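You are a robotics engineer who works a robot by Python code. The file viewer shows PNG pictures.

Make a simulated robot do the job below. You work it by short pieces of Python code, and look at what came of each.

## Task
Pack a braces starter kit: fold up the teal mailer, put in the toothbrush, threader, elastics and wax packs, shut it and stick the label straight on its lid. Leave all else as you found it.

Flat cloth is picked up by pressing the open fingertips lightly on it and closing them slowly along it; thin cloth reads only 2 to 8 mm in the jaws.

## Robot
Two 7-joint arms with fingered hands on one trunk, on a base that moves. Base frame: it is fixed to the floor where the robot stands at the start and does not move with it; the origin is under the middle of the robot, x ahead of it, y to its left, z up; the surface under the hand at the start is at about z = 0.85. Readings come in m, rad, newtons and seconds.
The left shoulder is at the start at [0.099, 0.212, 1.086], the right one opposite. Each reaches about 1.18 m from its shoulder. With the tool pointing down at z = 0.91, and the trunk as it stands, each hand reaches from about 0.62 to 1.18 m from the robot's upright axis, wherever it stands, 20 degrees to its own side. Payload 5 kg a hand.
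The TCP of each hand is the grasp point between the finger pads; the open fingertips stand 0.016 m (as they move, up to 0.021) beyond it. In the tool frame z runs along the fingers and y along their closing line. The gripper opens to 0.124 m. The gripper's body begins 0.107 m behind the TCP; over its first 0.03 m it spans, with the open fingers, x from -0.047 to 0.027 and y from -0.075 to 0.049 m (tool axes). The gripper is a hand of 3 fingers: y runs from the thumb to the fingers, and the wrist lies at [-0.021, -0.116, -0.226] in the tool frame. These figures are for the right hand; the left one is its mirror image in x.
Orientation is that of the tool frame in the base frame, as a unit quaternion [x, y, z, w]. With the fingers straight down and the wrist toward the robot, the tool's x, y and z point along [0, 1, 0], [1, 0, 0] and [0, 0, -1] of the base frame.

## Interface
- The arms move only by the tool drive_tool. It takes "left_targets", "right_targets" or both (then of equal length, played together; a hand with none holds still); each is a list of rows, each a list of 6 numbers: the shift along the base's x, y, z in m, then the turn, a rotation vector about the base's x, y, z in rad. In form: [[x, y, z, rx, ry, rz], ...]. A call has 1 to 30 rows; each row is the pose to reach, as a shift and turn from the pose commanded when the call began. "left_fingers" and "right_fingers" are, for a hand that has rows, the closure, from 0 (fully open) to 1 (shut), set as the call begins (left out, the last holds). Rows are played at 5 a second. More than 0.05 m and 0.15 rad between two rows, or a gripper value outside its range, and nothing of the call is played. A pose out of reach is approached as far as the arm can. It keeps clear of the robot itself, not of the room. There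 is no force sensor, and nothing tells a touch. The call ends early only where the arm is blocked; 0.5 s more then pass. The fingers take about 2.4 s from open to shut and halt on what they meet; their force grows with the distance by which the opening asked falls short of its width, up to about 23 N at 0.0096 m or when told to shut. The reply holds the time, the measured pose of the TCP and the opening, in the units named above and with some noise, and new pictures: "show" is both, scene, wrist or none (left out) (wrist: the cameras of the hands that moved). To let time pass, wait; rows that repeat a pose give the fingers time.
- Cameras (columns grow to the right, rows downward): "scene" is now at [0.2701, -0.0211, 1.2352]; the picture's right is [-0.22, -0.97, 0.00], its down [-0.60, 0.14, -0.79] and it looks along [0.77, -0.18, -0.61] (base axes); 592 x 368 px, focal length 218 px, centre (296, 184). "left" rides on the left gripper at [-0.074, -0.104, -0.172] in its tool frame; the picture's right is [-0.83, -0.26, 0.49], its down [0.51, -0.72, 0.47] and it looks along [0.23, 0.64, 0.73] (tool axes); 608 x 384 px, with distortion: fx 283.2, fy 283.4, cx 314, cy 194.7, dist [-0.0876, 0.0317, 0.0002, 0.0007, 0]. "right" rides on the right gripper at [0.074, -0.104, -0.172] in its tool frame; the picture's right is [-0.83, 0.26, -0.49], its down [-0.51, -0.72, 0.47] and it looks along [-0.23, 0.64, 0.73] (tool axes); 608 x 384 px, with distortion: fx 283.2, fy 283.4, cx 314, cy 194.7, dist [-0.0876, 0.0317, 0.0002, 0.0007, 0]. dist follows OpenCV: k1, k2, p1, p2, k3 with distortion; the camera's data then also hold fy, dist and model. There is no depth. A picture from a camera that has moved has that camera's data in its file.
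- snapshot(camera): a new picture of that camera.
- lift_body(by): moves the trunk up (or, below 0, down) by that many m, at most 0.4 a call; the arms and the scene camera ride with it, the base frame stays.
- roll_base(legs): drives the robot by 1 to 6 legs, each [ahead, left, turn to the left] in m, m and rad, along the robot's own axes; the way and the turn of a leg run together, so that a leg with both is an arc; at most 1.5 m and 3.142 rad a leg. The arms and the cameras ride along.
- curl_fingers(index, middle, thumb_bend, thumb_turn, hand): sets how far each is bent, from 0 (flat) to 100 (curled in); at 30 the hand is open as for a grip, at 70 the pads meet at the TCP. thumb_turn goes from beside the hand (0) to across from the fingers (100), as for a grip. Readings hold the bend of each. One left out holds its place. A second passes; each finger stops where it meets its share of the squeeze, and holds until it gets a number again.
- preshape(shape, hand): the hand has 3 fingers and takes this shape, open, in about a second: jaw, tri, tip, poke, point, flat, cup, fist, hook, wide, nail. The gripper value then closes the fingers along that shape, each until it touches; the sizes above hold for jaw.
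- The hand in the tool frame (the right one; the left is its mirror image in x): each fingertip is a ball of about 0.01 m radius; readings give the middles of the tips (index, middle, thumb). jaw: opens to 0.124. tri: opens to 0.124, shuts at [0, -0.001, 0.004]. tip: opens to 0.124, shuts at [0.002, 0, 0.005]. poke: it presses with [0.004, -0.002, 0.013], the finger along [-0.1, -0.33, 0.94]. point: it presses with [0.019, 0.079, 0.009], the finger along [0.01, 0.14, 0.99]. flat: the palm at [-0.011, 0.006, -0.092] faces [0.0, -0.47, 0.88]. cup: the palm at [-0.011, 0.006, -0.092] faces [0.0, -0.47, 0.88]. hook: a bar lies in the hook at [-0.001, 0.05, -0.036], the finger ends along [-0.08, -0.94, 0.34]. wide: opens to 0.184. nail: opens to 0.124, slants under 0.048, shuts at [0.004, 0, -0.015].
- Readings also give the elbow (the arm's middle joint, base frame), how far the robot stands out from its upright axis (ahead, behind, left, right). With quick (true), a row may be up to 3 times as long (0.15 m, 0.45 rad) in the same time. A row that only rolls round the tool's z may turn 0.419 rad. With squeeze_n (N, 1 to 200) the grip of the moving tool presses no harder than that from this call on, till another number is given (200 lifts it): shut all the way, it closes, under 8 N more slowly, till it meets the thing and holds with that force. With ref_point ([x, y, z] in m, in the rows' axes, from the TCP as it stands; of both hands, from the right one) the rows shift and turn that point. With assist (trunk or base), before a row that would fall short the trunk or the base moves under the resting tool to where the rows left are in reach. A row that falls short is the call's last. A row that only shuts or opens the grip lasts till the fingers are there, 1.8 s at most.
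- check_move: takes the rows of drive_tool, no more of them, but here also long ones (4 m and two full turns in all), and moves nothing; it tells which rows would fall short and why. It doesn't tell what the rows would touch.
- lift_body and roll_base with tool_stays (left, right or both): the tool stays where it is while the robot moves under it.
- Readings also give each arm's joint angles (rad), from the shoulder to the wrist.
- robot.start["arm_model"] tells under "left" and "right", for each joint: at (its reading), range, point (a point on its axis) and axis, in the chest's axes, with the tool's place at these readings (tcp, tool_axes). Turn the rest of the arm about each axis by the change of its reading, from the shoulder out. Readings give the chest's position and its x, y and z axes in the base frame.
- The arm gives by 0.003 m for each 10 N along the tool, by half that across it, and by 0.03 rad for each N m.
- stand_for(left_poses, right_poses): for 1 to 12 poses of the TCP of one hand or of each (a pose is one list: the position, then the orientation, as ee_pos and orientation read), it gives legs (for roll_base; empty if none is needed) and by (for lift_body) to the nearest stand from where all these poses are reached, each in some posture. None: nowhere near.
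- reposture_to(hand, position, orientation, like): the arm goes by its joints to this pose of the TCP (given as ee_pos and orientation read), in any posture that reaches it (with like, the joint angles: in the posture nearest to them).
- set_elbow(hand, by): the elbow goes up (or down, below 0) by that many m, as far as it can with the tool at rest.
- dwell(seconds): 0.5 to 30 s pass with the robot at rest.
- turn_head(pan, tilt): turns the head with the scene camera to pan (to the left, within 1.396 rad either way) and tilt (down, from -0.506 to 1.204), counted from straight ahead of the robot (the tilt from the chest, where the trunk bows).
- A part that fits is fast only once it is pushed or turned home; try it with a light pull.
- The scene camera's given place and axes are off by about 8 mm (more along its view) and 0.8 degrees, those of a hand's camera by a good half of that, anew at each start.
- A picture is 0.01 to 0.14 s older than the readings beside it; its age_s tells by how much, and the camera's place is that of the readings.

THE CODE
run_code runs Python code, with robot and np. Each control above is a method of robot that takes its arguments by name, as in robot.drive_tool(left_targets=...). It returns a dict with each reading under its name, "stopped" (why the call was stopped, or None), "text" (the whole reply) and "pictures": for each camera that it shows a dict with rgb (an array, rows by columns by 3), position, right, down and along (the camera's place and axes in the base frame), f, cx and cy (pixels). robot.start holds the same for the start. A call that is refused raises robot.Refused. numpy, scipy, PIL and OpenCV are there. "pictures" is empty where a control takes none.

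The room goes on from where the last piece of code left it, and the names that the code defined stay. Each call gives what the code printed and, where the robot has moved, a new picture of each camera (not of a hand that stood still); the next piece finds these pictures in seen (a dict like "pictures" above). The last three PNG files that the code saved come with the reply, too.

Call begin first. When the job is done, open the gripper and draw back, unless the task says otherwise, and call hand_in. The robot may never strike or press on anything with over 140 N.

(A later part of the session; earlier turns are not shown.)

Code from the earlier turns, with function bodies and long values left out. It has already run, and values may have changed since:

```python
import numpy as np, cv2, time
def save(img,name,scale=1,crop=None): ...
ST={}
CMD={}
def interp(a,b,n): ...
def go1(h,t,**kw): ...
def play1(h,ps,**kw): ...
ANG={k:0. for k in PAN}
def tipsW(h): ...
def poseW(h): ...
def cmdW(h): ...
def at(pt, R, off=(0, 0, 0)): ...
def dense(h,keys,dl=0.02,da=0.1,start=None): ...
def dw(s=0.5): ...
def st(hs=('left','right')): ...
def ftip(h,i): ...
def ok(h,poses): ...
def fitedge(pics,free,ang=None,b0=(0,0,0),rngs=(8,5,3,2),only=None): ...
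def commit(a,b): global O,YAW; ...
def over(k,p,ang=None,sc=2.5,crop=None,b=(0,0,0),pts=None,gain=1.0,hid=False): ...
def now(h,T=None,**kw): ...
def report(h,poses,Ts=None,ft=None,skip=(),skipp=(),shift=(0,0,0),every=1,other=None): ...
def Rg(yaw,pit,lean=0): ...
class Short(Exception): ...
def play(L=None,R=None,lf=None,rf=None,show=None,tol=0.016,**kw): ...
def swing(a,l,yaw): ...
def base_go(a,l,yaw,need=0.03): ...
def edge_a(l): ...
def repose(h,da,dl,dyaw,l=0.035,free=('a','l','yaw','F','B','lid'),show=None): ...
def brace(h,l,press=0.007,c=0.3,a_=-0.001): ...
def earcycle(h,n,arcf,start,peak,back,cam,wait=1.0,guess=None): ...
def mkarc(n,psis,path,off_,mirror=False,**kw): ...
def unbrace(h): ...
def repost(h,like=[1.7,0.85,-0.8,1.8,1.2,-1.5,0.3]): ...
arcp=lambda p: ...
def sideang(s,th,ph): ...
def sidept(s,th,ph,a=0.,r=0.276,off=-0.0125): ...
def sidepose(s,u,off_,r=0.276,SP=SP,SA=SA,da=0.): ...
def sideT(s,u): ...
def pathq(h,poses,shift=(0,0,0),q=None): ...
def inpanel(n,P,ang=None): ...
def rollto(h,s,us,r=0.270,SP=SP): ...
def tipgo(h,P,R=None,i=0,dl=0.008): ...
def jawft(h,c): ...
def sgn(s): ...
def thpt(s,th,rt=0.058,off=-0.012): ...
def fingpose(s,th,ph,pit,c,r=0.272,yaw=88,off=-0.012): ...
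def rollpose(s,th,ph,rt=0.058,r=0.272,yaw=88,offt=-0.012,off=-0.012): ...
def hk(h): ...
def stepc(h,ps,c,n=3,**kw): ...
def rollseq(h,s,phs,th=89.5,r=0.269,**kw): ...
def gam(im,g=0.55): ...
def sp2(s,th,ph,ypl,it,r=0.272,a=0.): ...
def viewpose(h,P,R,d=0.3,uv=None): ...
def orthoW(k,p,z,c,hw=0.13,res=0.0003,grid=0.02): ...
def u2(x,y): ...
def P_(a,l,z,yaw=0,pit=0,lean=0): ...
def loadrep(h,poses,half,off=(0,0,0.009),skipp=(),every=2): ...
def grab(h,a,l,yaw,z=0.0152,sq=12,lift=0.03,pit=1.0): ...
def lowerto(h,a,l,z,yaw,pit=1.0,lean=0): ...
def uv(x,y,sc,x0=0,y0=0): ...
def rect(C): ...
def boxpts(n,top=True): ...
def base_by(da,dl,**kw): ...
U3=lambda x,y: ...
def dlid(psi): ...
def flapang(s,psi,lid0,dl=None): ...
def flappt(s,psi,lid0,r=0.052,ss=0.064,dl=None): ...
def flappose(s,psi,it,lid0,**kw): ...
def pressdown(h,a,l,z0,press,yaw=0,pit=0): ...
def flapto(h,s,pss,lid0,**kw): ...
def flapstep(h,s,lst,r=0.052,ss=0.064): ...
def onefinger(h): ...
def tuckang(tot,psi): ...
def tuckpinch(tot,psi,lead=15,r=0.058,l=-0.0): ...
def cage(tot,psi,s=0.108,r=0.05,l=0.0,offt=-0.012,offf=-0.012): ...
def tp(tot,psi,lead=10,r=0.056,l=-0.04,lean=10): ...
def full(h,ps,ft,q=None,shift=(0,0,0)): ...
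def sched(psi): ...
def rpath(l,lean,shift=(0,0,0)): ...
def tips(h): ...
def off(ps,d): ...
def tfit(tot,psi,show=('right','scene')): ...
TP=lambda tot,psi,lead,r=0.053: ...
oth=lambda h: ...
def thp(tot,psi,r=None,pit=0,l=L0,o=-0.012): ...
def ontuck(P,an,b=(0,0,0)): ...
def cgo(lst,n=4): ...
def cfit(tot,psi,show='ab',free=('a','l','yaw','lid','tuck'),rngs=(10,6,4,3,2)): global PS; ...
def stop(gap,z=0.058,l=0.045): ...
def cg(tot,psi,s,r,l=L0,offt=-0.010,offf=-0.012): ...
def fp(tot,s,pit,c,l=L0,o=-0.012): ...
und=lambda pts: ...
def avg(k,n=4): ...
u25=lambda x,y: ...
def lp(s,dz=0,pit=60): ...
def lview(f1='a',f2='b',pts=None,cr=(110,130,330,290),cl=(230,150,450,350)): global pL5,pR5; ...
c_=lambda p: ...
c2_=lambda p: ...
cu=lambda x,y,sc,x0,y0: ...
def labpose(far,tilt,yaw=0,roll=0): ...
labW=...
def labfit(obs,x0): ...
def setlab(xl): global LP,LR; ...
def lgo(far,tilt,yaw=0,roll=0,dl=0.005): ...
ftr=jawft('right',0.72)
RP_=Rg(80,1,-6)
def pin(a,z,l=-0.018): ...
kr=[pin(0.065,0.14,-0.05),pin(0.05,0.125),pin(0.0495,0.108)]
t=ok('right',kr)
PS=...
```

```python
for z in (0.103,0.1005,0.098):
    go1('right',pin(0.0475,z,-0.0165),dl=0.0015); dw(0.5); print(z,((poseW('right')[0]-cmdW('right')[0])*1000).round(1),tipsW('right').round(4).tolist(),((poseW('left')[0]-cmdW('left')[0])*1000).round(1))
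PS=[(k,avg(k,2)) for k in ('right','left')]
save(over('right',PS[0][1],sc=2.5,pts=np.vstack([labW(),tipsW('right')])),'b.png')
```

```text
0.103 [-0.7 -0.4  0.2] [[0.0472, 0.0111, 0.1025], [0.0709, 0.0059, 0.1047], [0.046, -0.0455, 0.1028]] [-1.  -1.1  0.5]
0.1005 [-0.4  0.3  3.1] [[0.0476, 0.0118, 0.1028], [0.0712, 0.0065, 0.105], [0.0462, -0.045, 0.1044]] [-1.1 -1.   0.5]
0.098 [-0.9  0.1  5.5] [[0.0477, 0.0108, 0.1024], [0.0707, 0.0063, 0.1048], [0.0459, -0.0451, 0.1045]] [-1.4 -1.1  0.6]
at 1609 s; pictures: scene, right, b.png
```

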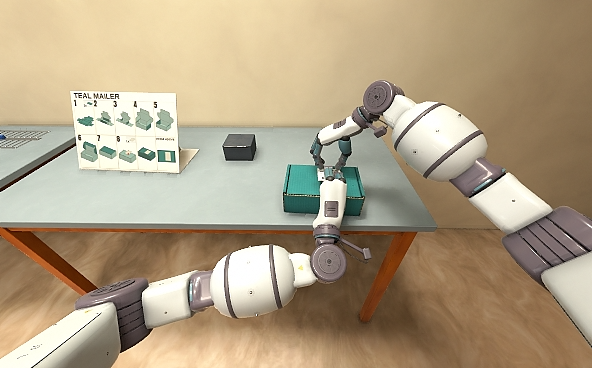

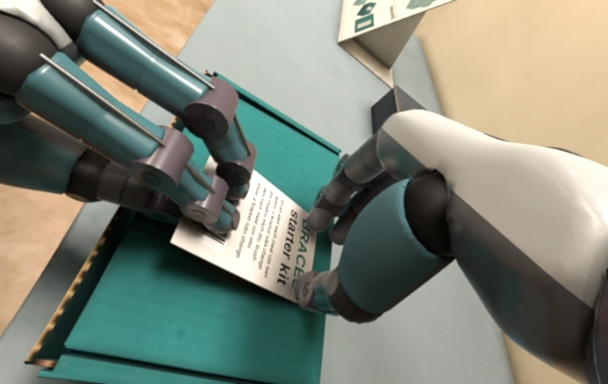

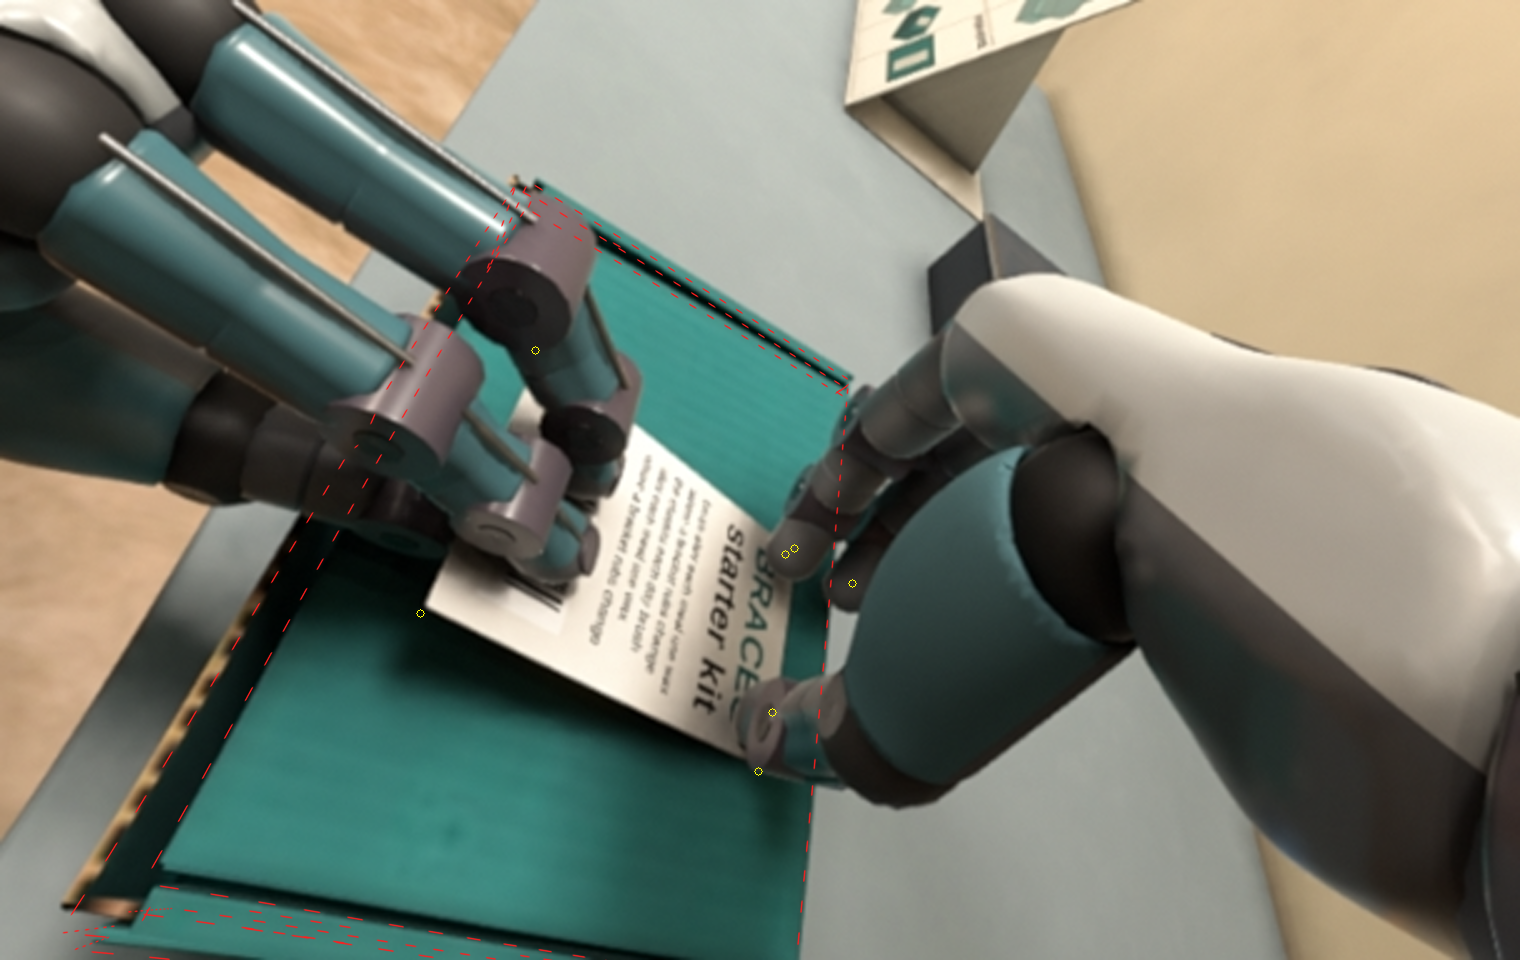

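```python
play1('left',interp(CMD['left'],off(CMD['left'],(0,0,0.007)),4),lf=0.86,squeeze_n=200); dw(0.8); st(); now('left')
PS=[(k,avg(k,2)) for k in ('right','left')]
save(over('right',PS[0][1],sc=2.5),'b.png')
```

```text
left W [-0.0376 -0.0203  0.1233] err mm [-2.7 -0.3  2.3] rot [ 0.1  0.  -0.1] gap 0.0173 bend [65.0, 64.0, 64.0, 100.0] 
   tips [[-0.0289, -0.0291, 0.1393], [-0.0287, -0.0038, 0.1388], [-0.0385, -0.0216, 0.1009]] 
   q [1.241, 0.442, -1.288, 1.908, -1.141, -1.319, 1.6] elb [-0.41  0.42  0.04]
right W [ 0.0503 -0.0161  0.1083] err mm [-1.2  1.1  5.9] rot [-0.3 -0.   0.1] gap 0.0344 bend [59.0, 59.0, 59.0, 100.0] 
   tips [[0.0474, 0.0118, 0.1027], [0.0704, 0.0074, 0.1052], [0.046, -0.0434, 0.104]] 
   q [1.665, 0.475, -0.927, 1.356, 1.464, -1.335, -0.759] elb [-0.33 -0.37  0.21]
left F/thb:4 lid/thb:4 tuck/thb:4 dR/thb:77
at 1611 s; pictures: scene, left, b.png
```

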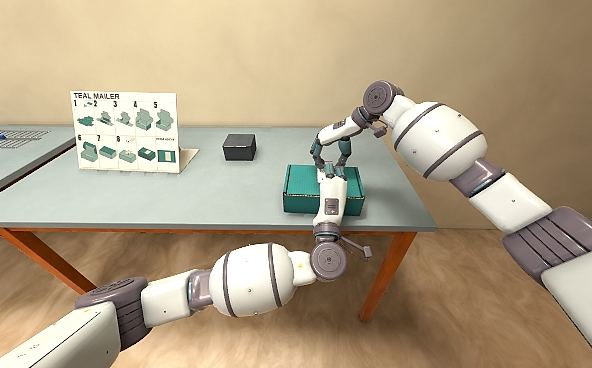

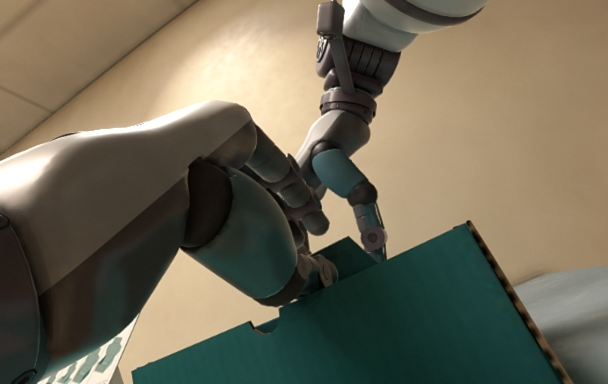

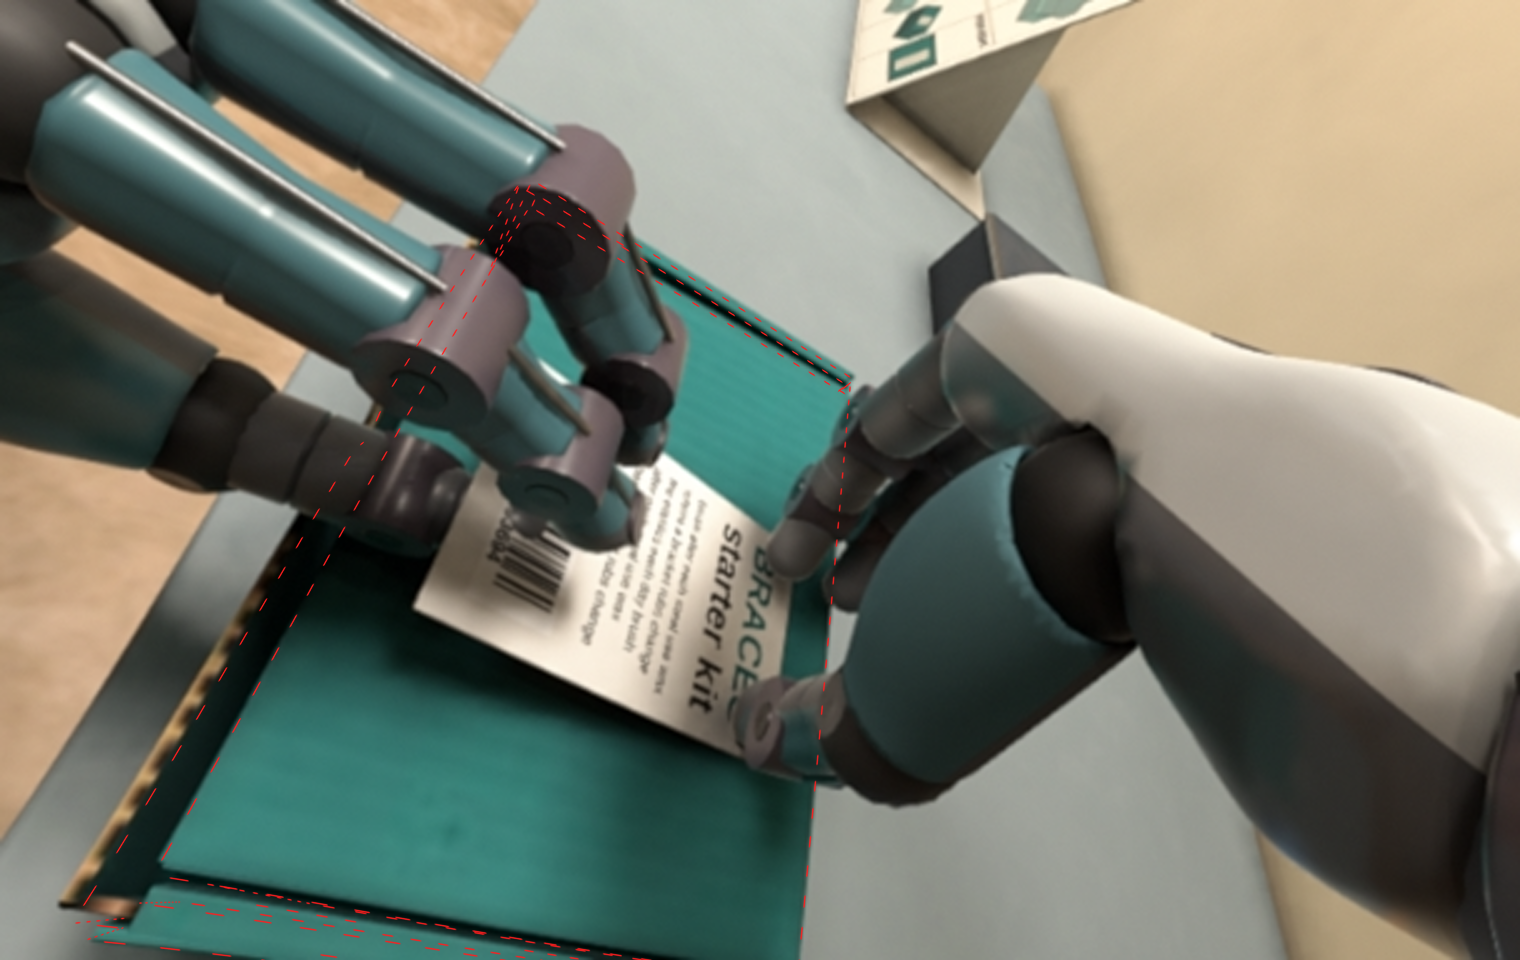

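```python
go1('right',pin(0.0475,0.0955,-0.0175),dl=0.0015); dw(0.7); st(['right'])
p1=avg('right',3)
save(cv2.resize(gam(p1['rgb'][170:350,230:400]),None,fx=6,fy=6,interpolation=cv2.INTER_CUBIC),'b.png')
```

```text
right W [ 0.0506 -0.0186  0.1079] err mm [-0.9 -0.4  8. ] rot [-0.1 -0.   0.1] gap 0.035 bend [59.0, 59.0, 58.0, 100.0] 
   tips [[0.0478, 0.0094, 0.1024], [0.0707, 0.0049, 0.1048], [0.0461, -0.0467, 0.1042]] 
   q [1.663, 0.475, -0.925, 1.358, 1.463, -1.333, -0.759] elb [-0.33 -0.37  0.21]
at 1613 s; pictures: scene, b.png
```

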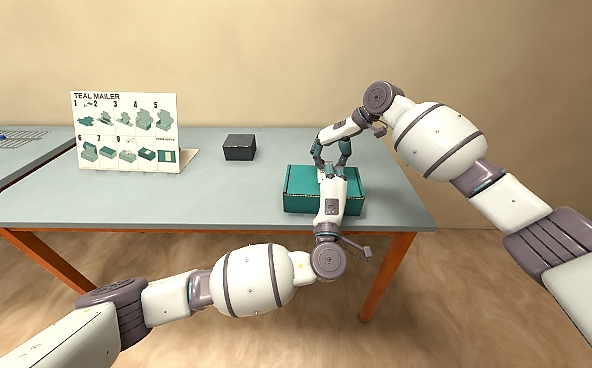

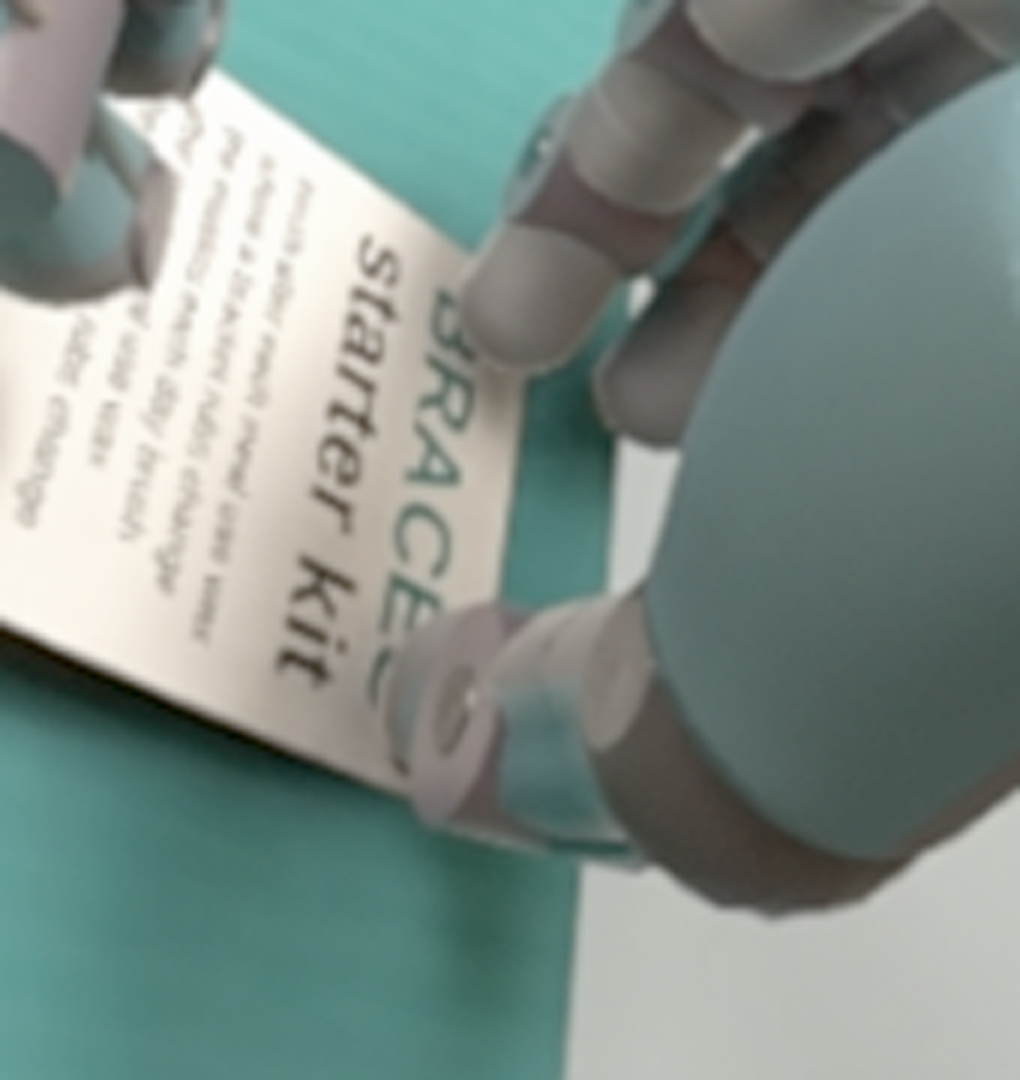

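```python
go1('left',off(CMD['left'],(-0.035,0,0.002)),dl=0.004); go1('left',off(CMD['left'],(-0.045,0,0.03)),dl=0.012); dw(0.6); st()
p1=avg('right',3); save(over('right',p1,sc=2.5),'b.png'); save(orthoW('right',p1,0.0865,(0,0),hw=0.135),'a.png')
```

```text
left W [-0.1154 -0.0207  0.1518] err mm [-0.5 -0.7 -1.2] rot [ 0.1 -0.2 -0.1] gap 0.0183 bend [65.0, 64.0, 64.0, 100.0] 
   tips [[-0.1068, -0.0295, 0.1679], [-0.1066, -0.0042, 0.1673], [-0.1169, -0.0216, 0.1325]] 
   q [1.197, 0.464, -1.316, 2.098, -1.164, -1.41, 1.464] elb [-0.43  0.44  0.03]
right W [ 0.0493 -0.0186  0.1015] err mm [-2.2 -0.3  1.6] rot [0.1 0.2 0.1] gap 0.0346 bend [59.0, 59.0, 59.0, 100.0] 
   tips [[0.0456, 0.0091, 0.0958], [0.0693, 0.005, 0.0984], [0.0447, -0.0462, 0.0976]] 
   q [1.656, 0.478, -0.923, 1.36, 1.464, -1.33, -0.761] elb [-0.33 -0.37  0.2 ]
at 1618 s; pictures: scene, right, left, b.png, a.png
```

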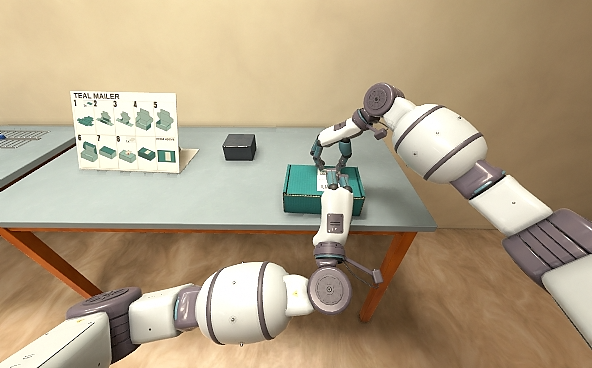

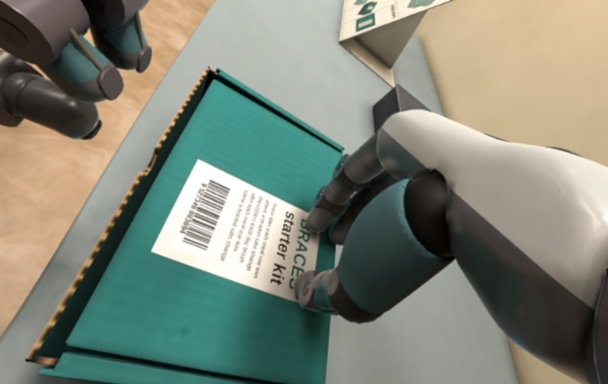

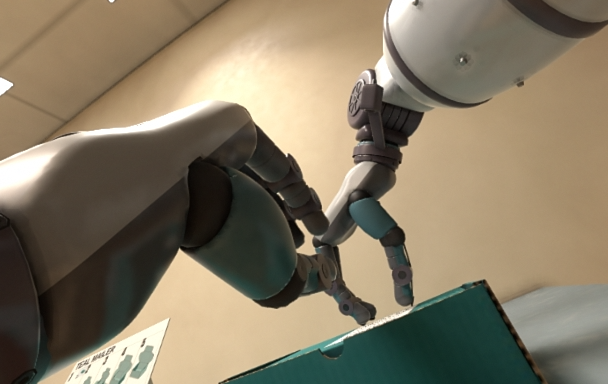

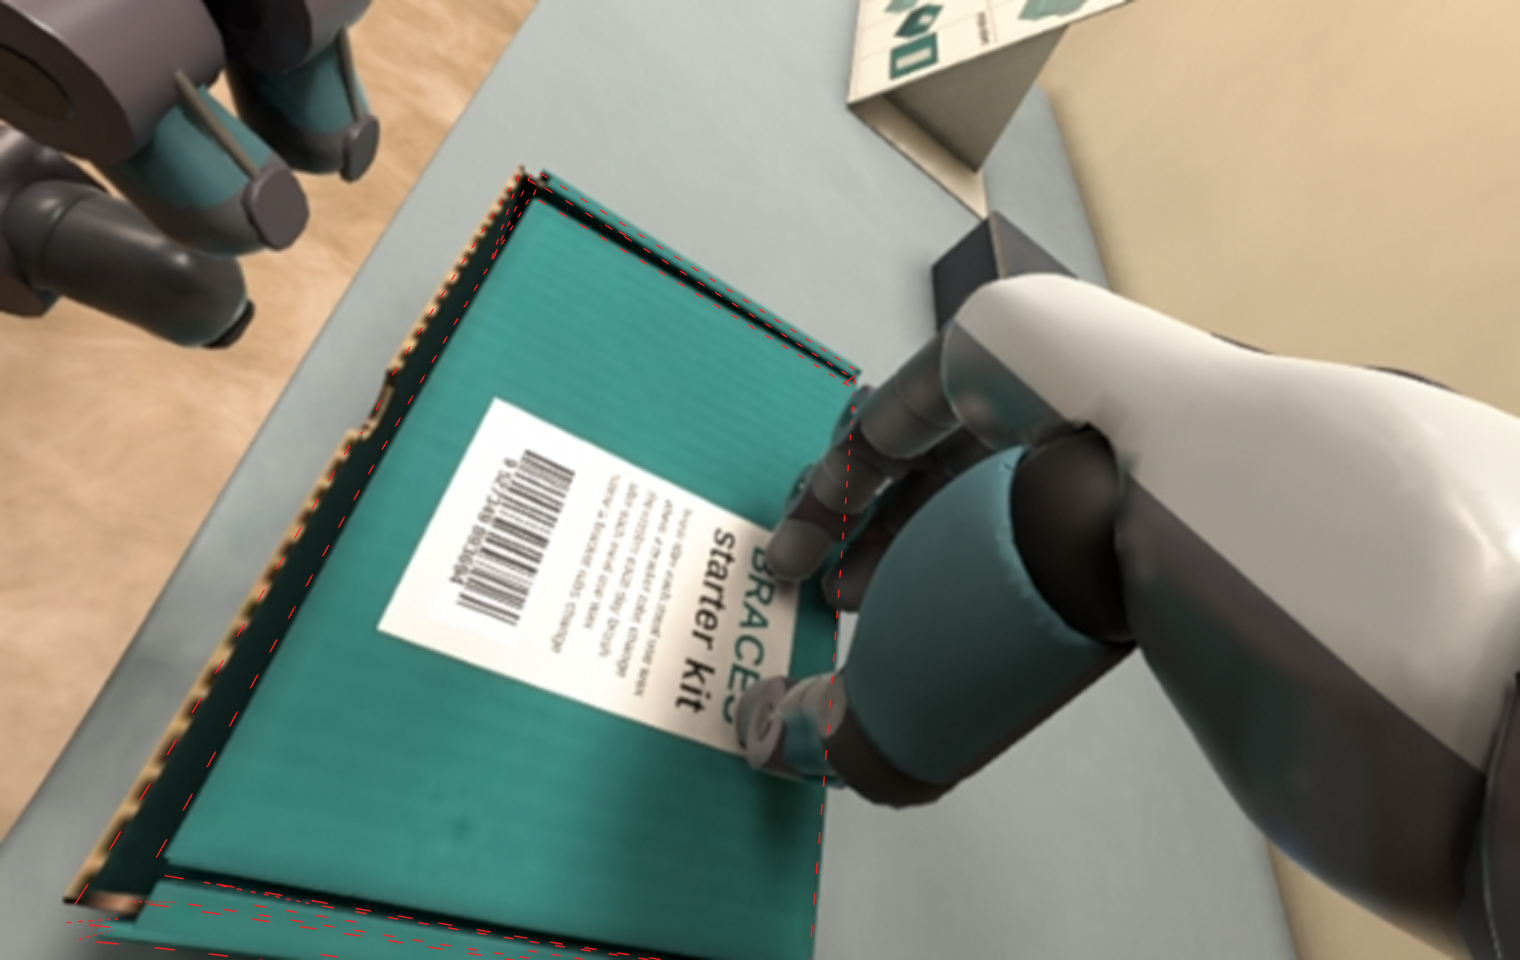

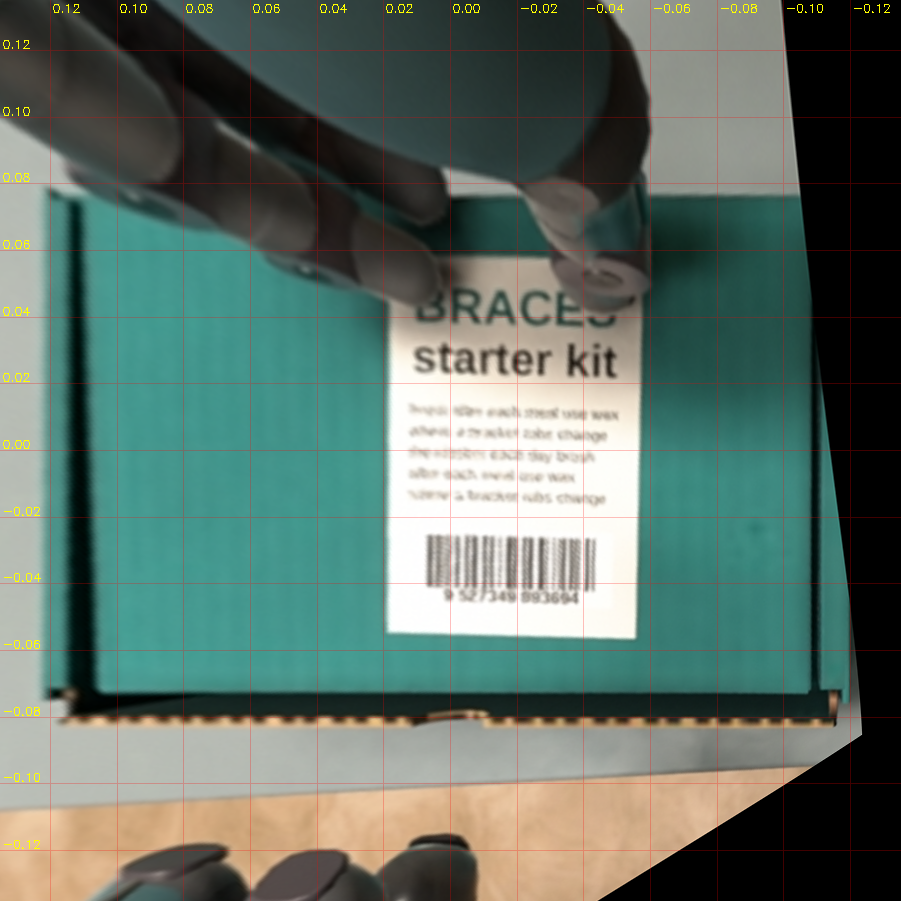

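```python
kl=[P_(-0.11,0.10,0.20,-10,55,0),P_(-0.03,0.24,0.20,-30,20,0)]
report('left',dense('left',kl),every=5,other=oth('right')); t=ok('left',kl); print(t)
play1('left',dense('left',kl),lf=0.5)
def pressat(a,l,dz=0.0065,hold=1.2):
    zs=0.0965-0.025*(0.047-a)
    go1('right',pin(a,zs+0.012,l),dl=0.012); go1('right',pin(a,zs-dz,l),dl=0.004); dw(hold)
    print(a,l,((poseW('right')[0]-cmdW('right')[0])*1000).round(1),tipsW('right').round(4).tolist())
    go1('right',pin(a,zs+0.012,l),dl=0.008)
go1('right',pin(0.0475,0.0905,-0.0175),dl=0.002); dw(1.2); st(['right']); go1('right',pin(0.0475,0.109,-0.0175),dl=0.006)
for a in (0.02,0.0,-0.022,-0.046): pressat(a,-0.0175)
go1('right',pin(0.03,0.15,-0.09),dl=0.02); dw(0.6)
p1=avg('right',3); save(over('right',p1,sc=2.5),'b.png'); save(orthoW('right',p1,0.085,(0,0),hw=0.135),'a.png')
```

```text
0 ik 0.000 mg 0.35 [ 1.2  0.5 -1.3  2.2 -1.1 -1.4  1.4] F/thbT:56 tuck/thbT:60 lid/thbT:60 hh 110
5 ik 0.000 mg 0.14 [ 1.3  0.8 -1.1  2.4 -0.5 -1.3  1.3] F/thbT:87 tuck/thbT:91 lid/thbT:91 hh 121
10 ik 0.000 mg 0.20 [ 1.5  1.  -1.1  2.3  0.2 -1.   1.2] SL/thbT:98 spL/thbT:99 F/thbT:101 hh 141
15 ik 0.000 mg 0.49 [ 1.8  1.1 -1.2  2.   1.1 -0.8  0.5] SL/idxT:143 spL/idxT:143 eFL/idxT:146 hh 189
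every row is in reach
right W [ 0.0494 -0.0184  0.1022] err mm [-2.1 -0.2  7.3] rot [ 0.1 -0.1  0.1] gap 0.0347 bend [59.0, 59.0, 59.0, 100.0] 
   tips [[0.0466, 0.0095, 0.0972], [0.0695, 0.0051, 0.0993], [0.0458, -0.0476, 0.0981]] 
   q [1.656, 0.478, -0.923, 1.361, 1.463, -1.33, -0.761] elb [-0.33 -0.37  0.2 ]
0.02 -0.0175 [-1.2  0.   7.6] [[0.0192, 0.0086, 0.0965], [0.0428, 0.0053, 0.0984], [0.0191, -0.0458, 0.0985]]
0.0 -0.0175 [-2.6  0.6  7.5] [[-0.0011, 0.0106, 0.0956], [0.0216, 0.0058, 0.0978], [-0.0027, -0.0455, 0.0958]]
-0.022 -0.0175 [-0.4 -0.2  6. ] [[-0.021, 0.0098, 0.0935], [0.0017, 0.0051, 0.0957], [-0.0219, -0.0477, 0.0949]]
-0.046 -0.0175 [-1.6  0.7  9.5] [[-0.048, 0.0101, 0.0959], [-0.0234, 0.0059, 0.0987], [-0.0481, -0.0452, 0.0975]]
at 1645 s; pictures: scene, right, left, b.png, a.png
```

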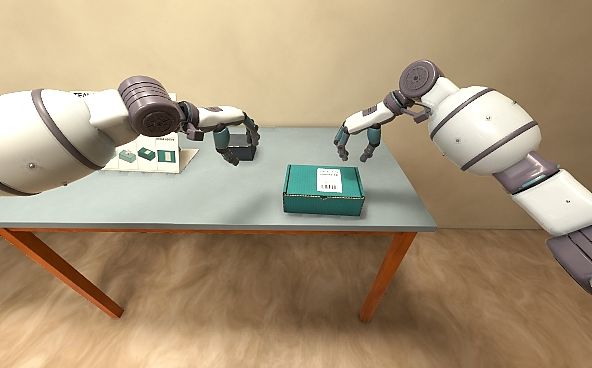

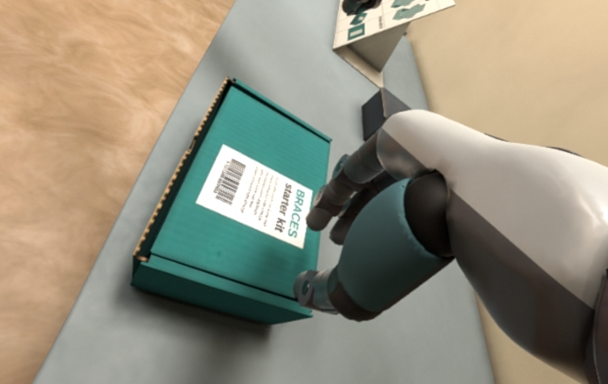

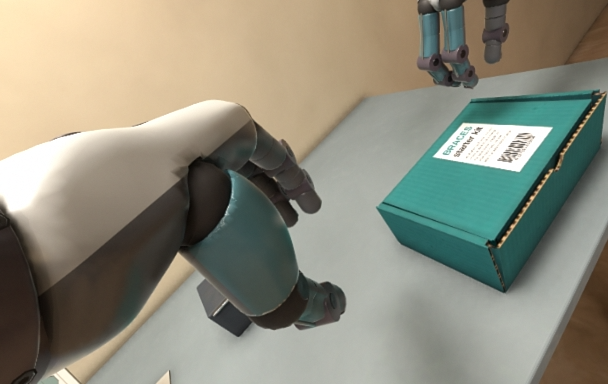

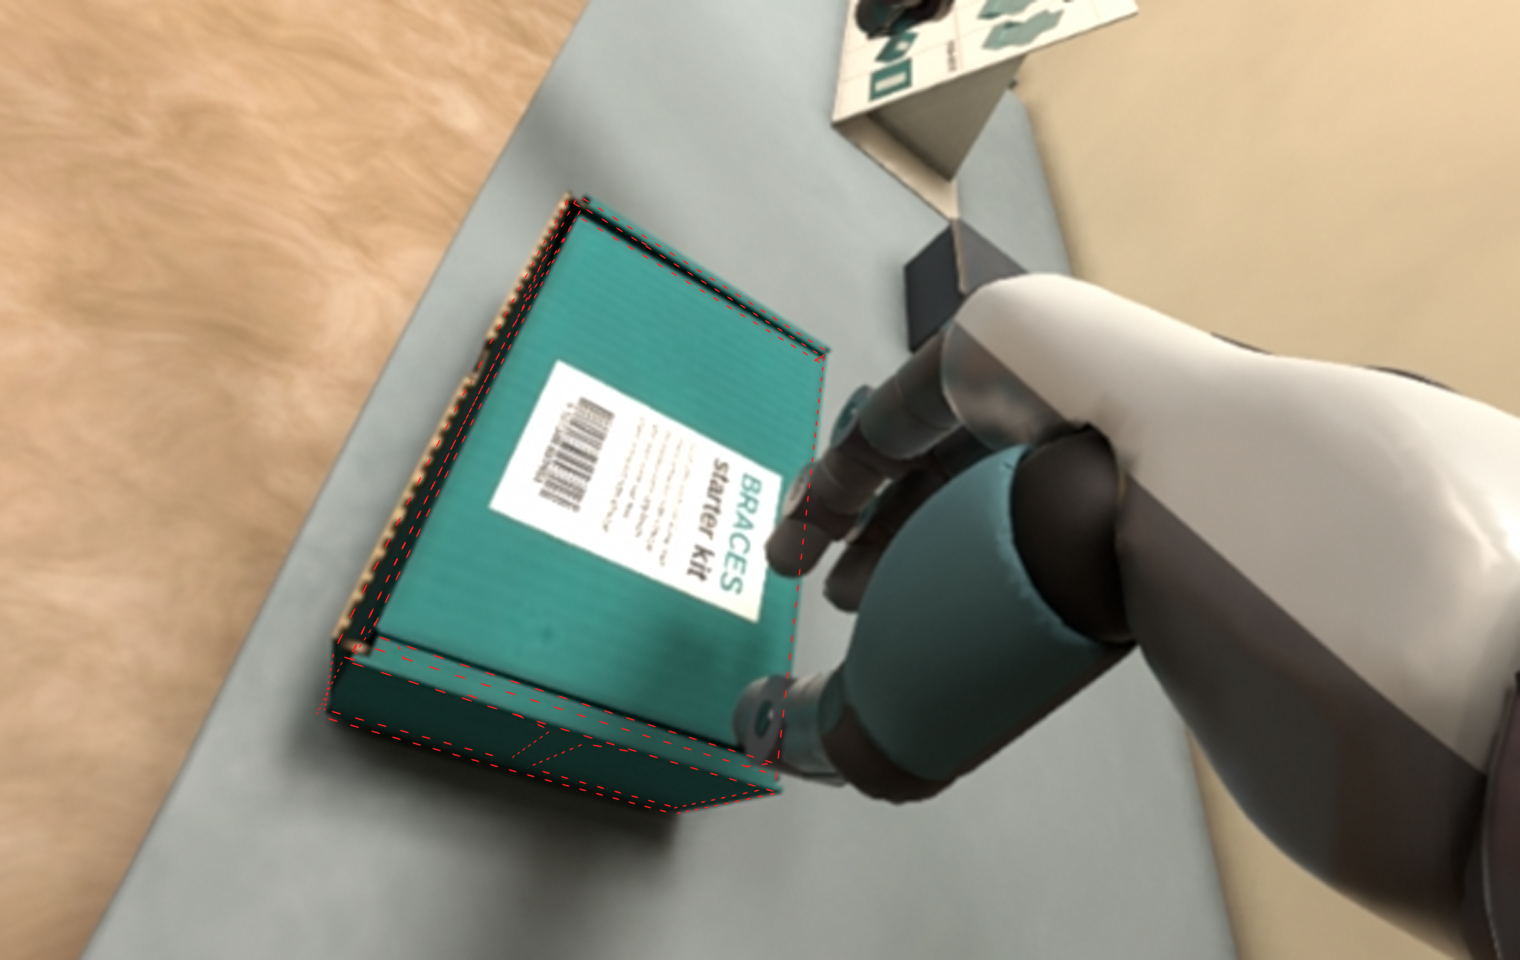

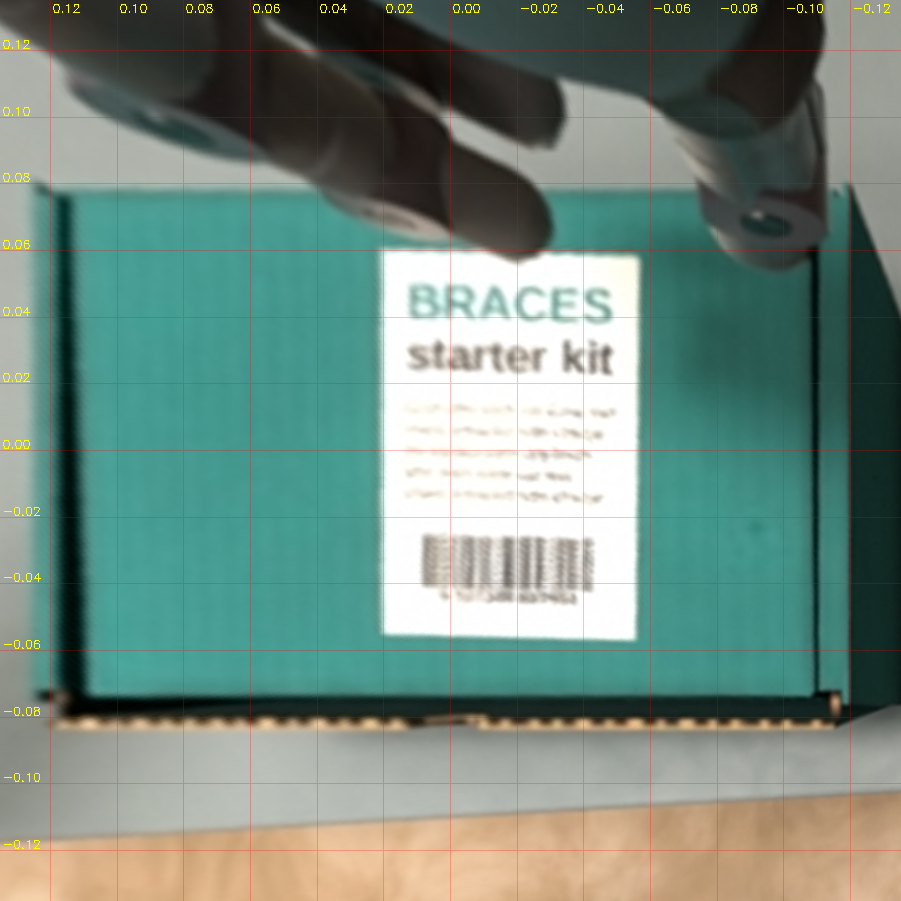

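```python
play1('right',[CMD['right']]*3,rf=0.93); dw(0.5)
ftr=np.array([ftip('right',i) for i in range(3)]); RP_=Rg(80,1,-3); print(RP_.apply(ftr).round(4).tolist())
def pin(a,z,l=-0.018): return at(np.array([a,l,z]),RP_,(ftr[0]+ftr[2])/2)
go1('right',pin(0.035,0.125,-0.019),dl=0.02)
for a in (0.034,0.008,-0.014,-0.036): pressat(a,-0.019,dz=0.006,hold=1.0)
go1('right',pin(0.03,0.15,-0.09),dl=0.02); dw(0.6)
p2=avg('right',3); save(orthoW('right',p2,0.085,(0,0),hw=0.135),'a.png')
PS=[(k,avg(k,3)) for k in ('left','right','scene')]
a_,b_=fitedge(PS,['a','l','yaw','lid','F','B'],dict(ANG,F=84.5),(0,0,0),rngs=(6,4,3,2))
save(over('left',PS[0][1],a_,b=b_,sc=5,crop=(350,60,608,310)),'b.png')
```

```text
[[-0.0064, 0.0154, -0.006], [0.0178, 0.011, -0.0042], [-0.0034, -0.0151, -0.0026]]
0.034 -0.019 [-1.6 -0.9  7. ] [[0.0309, -0.0047, 0.0954], [0.0552, -0.009, 0.0972], [0.0354, -0.0348, 0.0987]]
0.008 -0.019 [-1.9 -0.2  6.8] [[0.0042, -0.0049, 0.0952], [0.0288, -0.0083, 0.0963], [0.0081, -0.0332, 0.0962]]
-0.014 -0.019 [-2.   0.3  6.7] [[-0.0176, -0.0038, 0.0944], [0.0067, -0.0078, 0.0958], [-0.0125, -0.0318, 0.0969]]
-0.036 -0.019 [-1.9 -0.2  8. ] [[-0.0393, -0.0045, 0.0953], [-0.0152, -0.0083, 0.0965], [-0.0355, -0.0338, 0.0963]]
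edgefit {'a': -1.0, 'l': 2.3, 'yaw': -0.2, 'lid': 92.6, 'F': 86.8, 'B': 89.1} n 804 med 0.43
at 1668 s; pictures: scene, right, a.png, b.png
```

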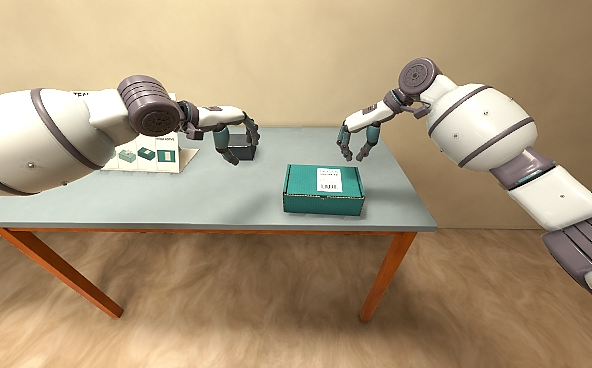

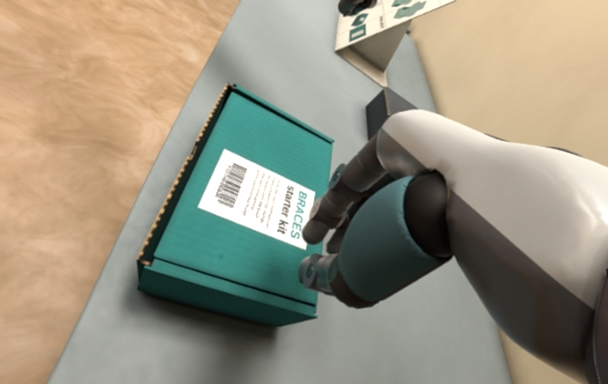

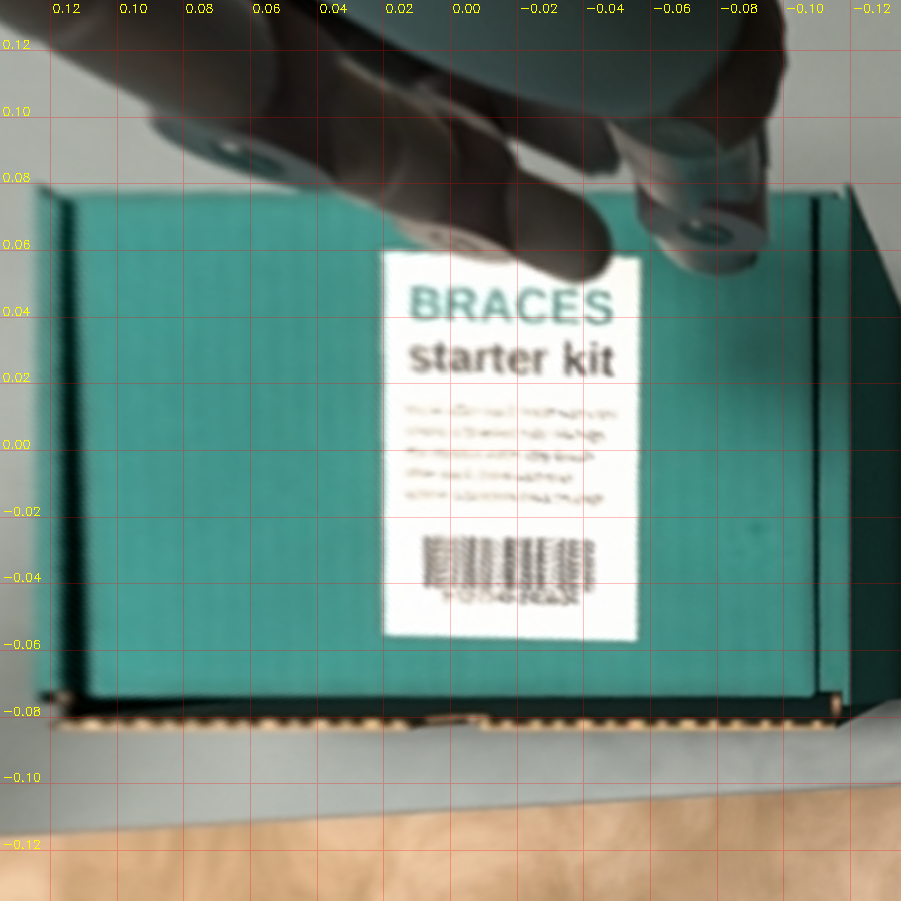

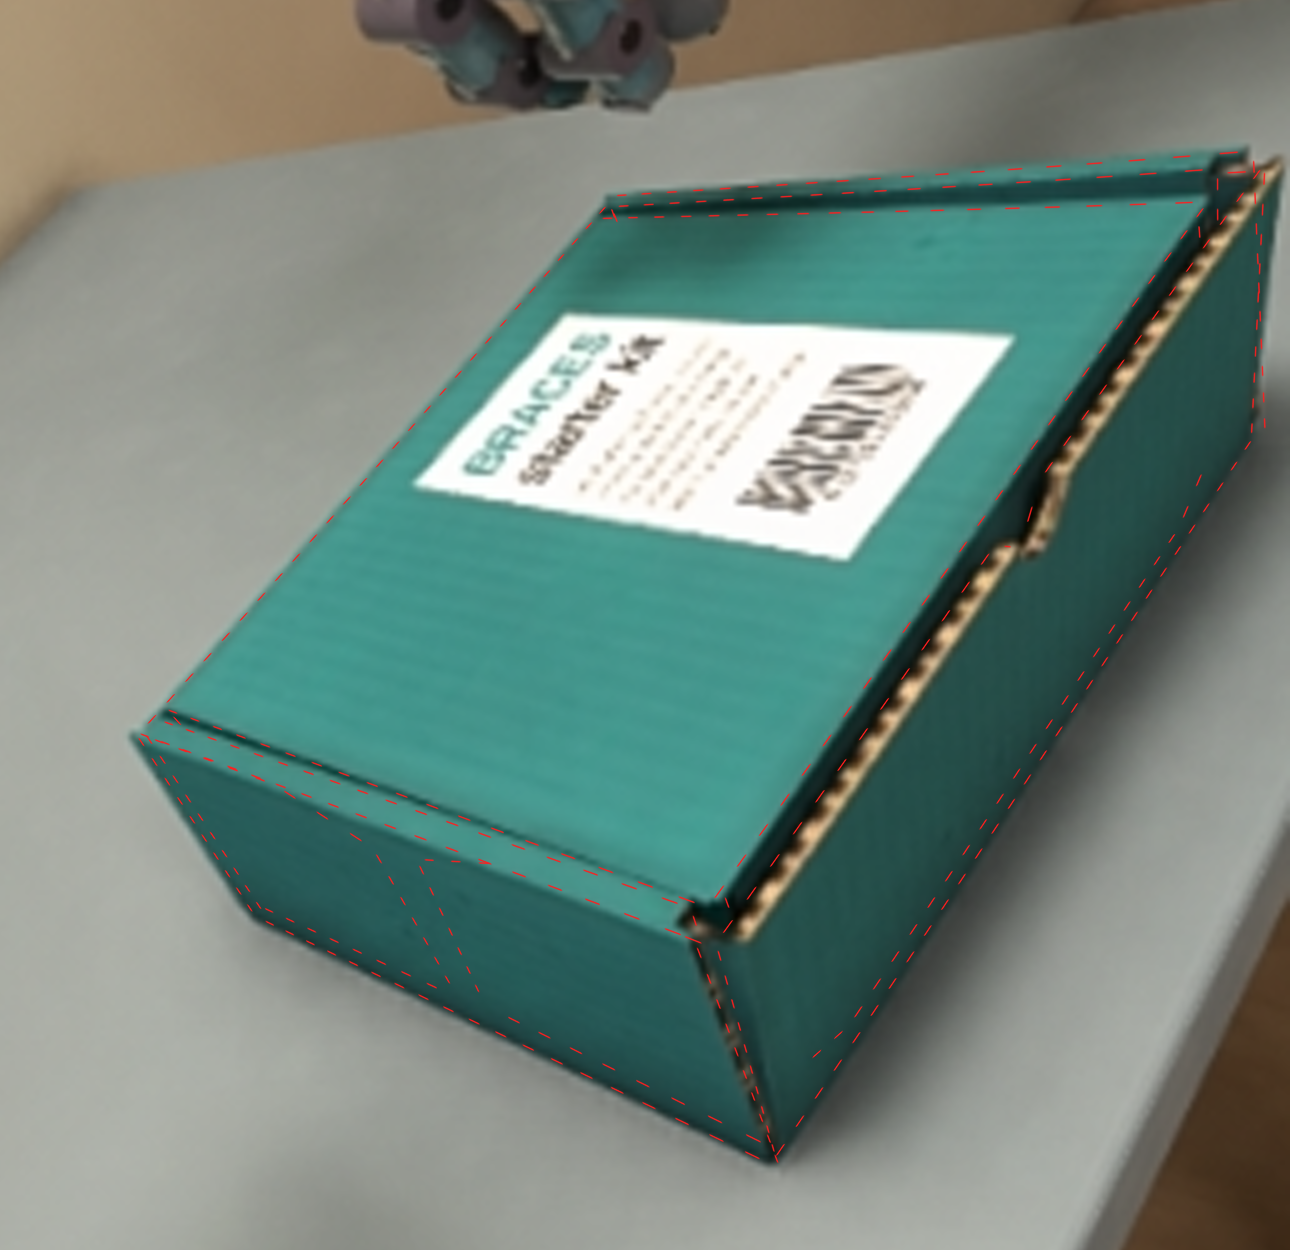

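```python
commit(dict(a_,F=85),b_)
play1('left',[CMD['left']]*5,lf=0.93); dw(0.5)
ftl=np.array([ftip('left',i) for i in range(3)]); Rh=Rg(-70,2,0); hold=lambda z:at(np.array([0.03,0.075,z]),Rh,ftl.mean(0))
Rt=Rg(10,10,45); ftr=np.array([ftip('right',i) for i in range(3)]); print(Rt.apply(ftr).round(4).tolist())
rub=lambda l,z:at(np.array([-0.025,l,z]),Rt,ftr[1])
kl=[hold(0.15),hold(0.105)]; kr=[rub(-0.10,0.16),rub(-0.025,0.125),rub(-0.02,0.103)]
SLh=full('left',hold(0.096),None)[0]
report('left',dense('left',kl),every=4,other=oth('right')); report('right',dense('right',kr)+[rub(-0.02,0.095)],every=4,other=SLh); print(ok('left',kl),ok('right',kr))
```

```text
O [ 0.6838 -0.2142  0.85  ] YAW -15.11 {'F': 85.0, 'B': 89.1, 'lid': 92.6, 'tuck': 88.0, 'eFL': 90.0, 'eBL': 90.0, 'SL': 90.0, 'spL': 90.0, 'IL': 90.0, 'dL': 93.8, 'eFR': 90.0, 'eBR': 90.0, 'SR': 90.0, 'spR': 90.0, 'IR': 90.0, 'dR': 90.0}
[[0.0109, 0.0121, 0.0051], [0.0172, -0.0042, -0.012], [-0.0158, -0.0005, -0.0051]]
0 ik 0.000 mg 0.54 [ 1.8  1.1 -1.2  2.   1.2 -0.8  0.4] SL/idxT:124 spL/idxT:124 eFL/idxT:128 hh 238
4 ik 0.000 mg 0.75 [ 1.9  0.9 -1.3  1.8  1.5 -0.9 -0. ] SL/idxT:74 spL/idxT:74 IL/idxT:75 hh 159
8 ik 0.000 mg 0.91 [ 1.9  0.6 -1.3  1.5  1.7 -1.1 -0.4] lid/midT:55 spL/thbT:56 IL/thbT:56 hh 72
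11 ik 0.000 mg 0.96 [ 1.9  0.6 -1.3  1.5  1.7 -1.  -0.5] lid/midT:10 dL/thbT:16 spL/thbT:17 hh 76
0 ik 0.000 mg 0.60 [ 1.7  0.6 -0.9  1.4  1.6 -1.4 -0.7] spR/thbT:54 IR/thbT:54 SR/thbT:55 hh 81
4 ik 0.000 mg 0.75 [ 1.6  0.7 -0.8  1.5  1.6 -1.3 -0.3] spR/thbT:57 IR/thbT:57 SR/thbT:58 hh 92
8 ik 0.000 mg 0.84 [ 1.4  0.8 -0.7  1.7  1.6 -1.1  0.1] spR/thbT:63 IR/thbT:63 lid/midT:63 hh 107
12 ik 0.000 mg 0.67 [ 1.3  0.9 -0.7  1.8  1.4 -0.9  0.5] spR/midT:64 IR/midT:64 SR/midT:65 hh 117
16 ik 0.000 mg 0.61 [ 1.3  0.8 -0.7  1.9  1.3 -0.8  0.8] lid/midT:46 F/thbT:56 tuck/thbT:56 hh 82
20 ik 0.000 mg 0.62 [ 1.2  0.8 -0.7  1.9  1.2 -0.8  0.8] lid/midT:10 tuck/thbT:22 F/thbT:25 hh 58
21 ik 0.000 mg 0.63 [ 1.2  0.8 -0.7  1.9  1.2 -0.8  0.8] lid/midT:2 tuck/thbT:15 F/thbT:19 hh 59
every row is in reach every row is in reach
at 1671 s; pictures: scene, left
```

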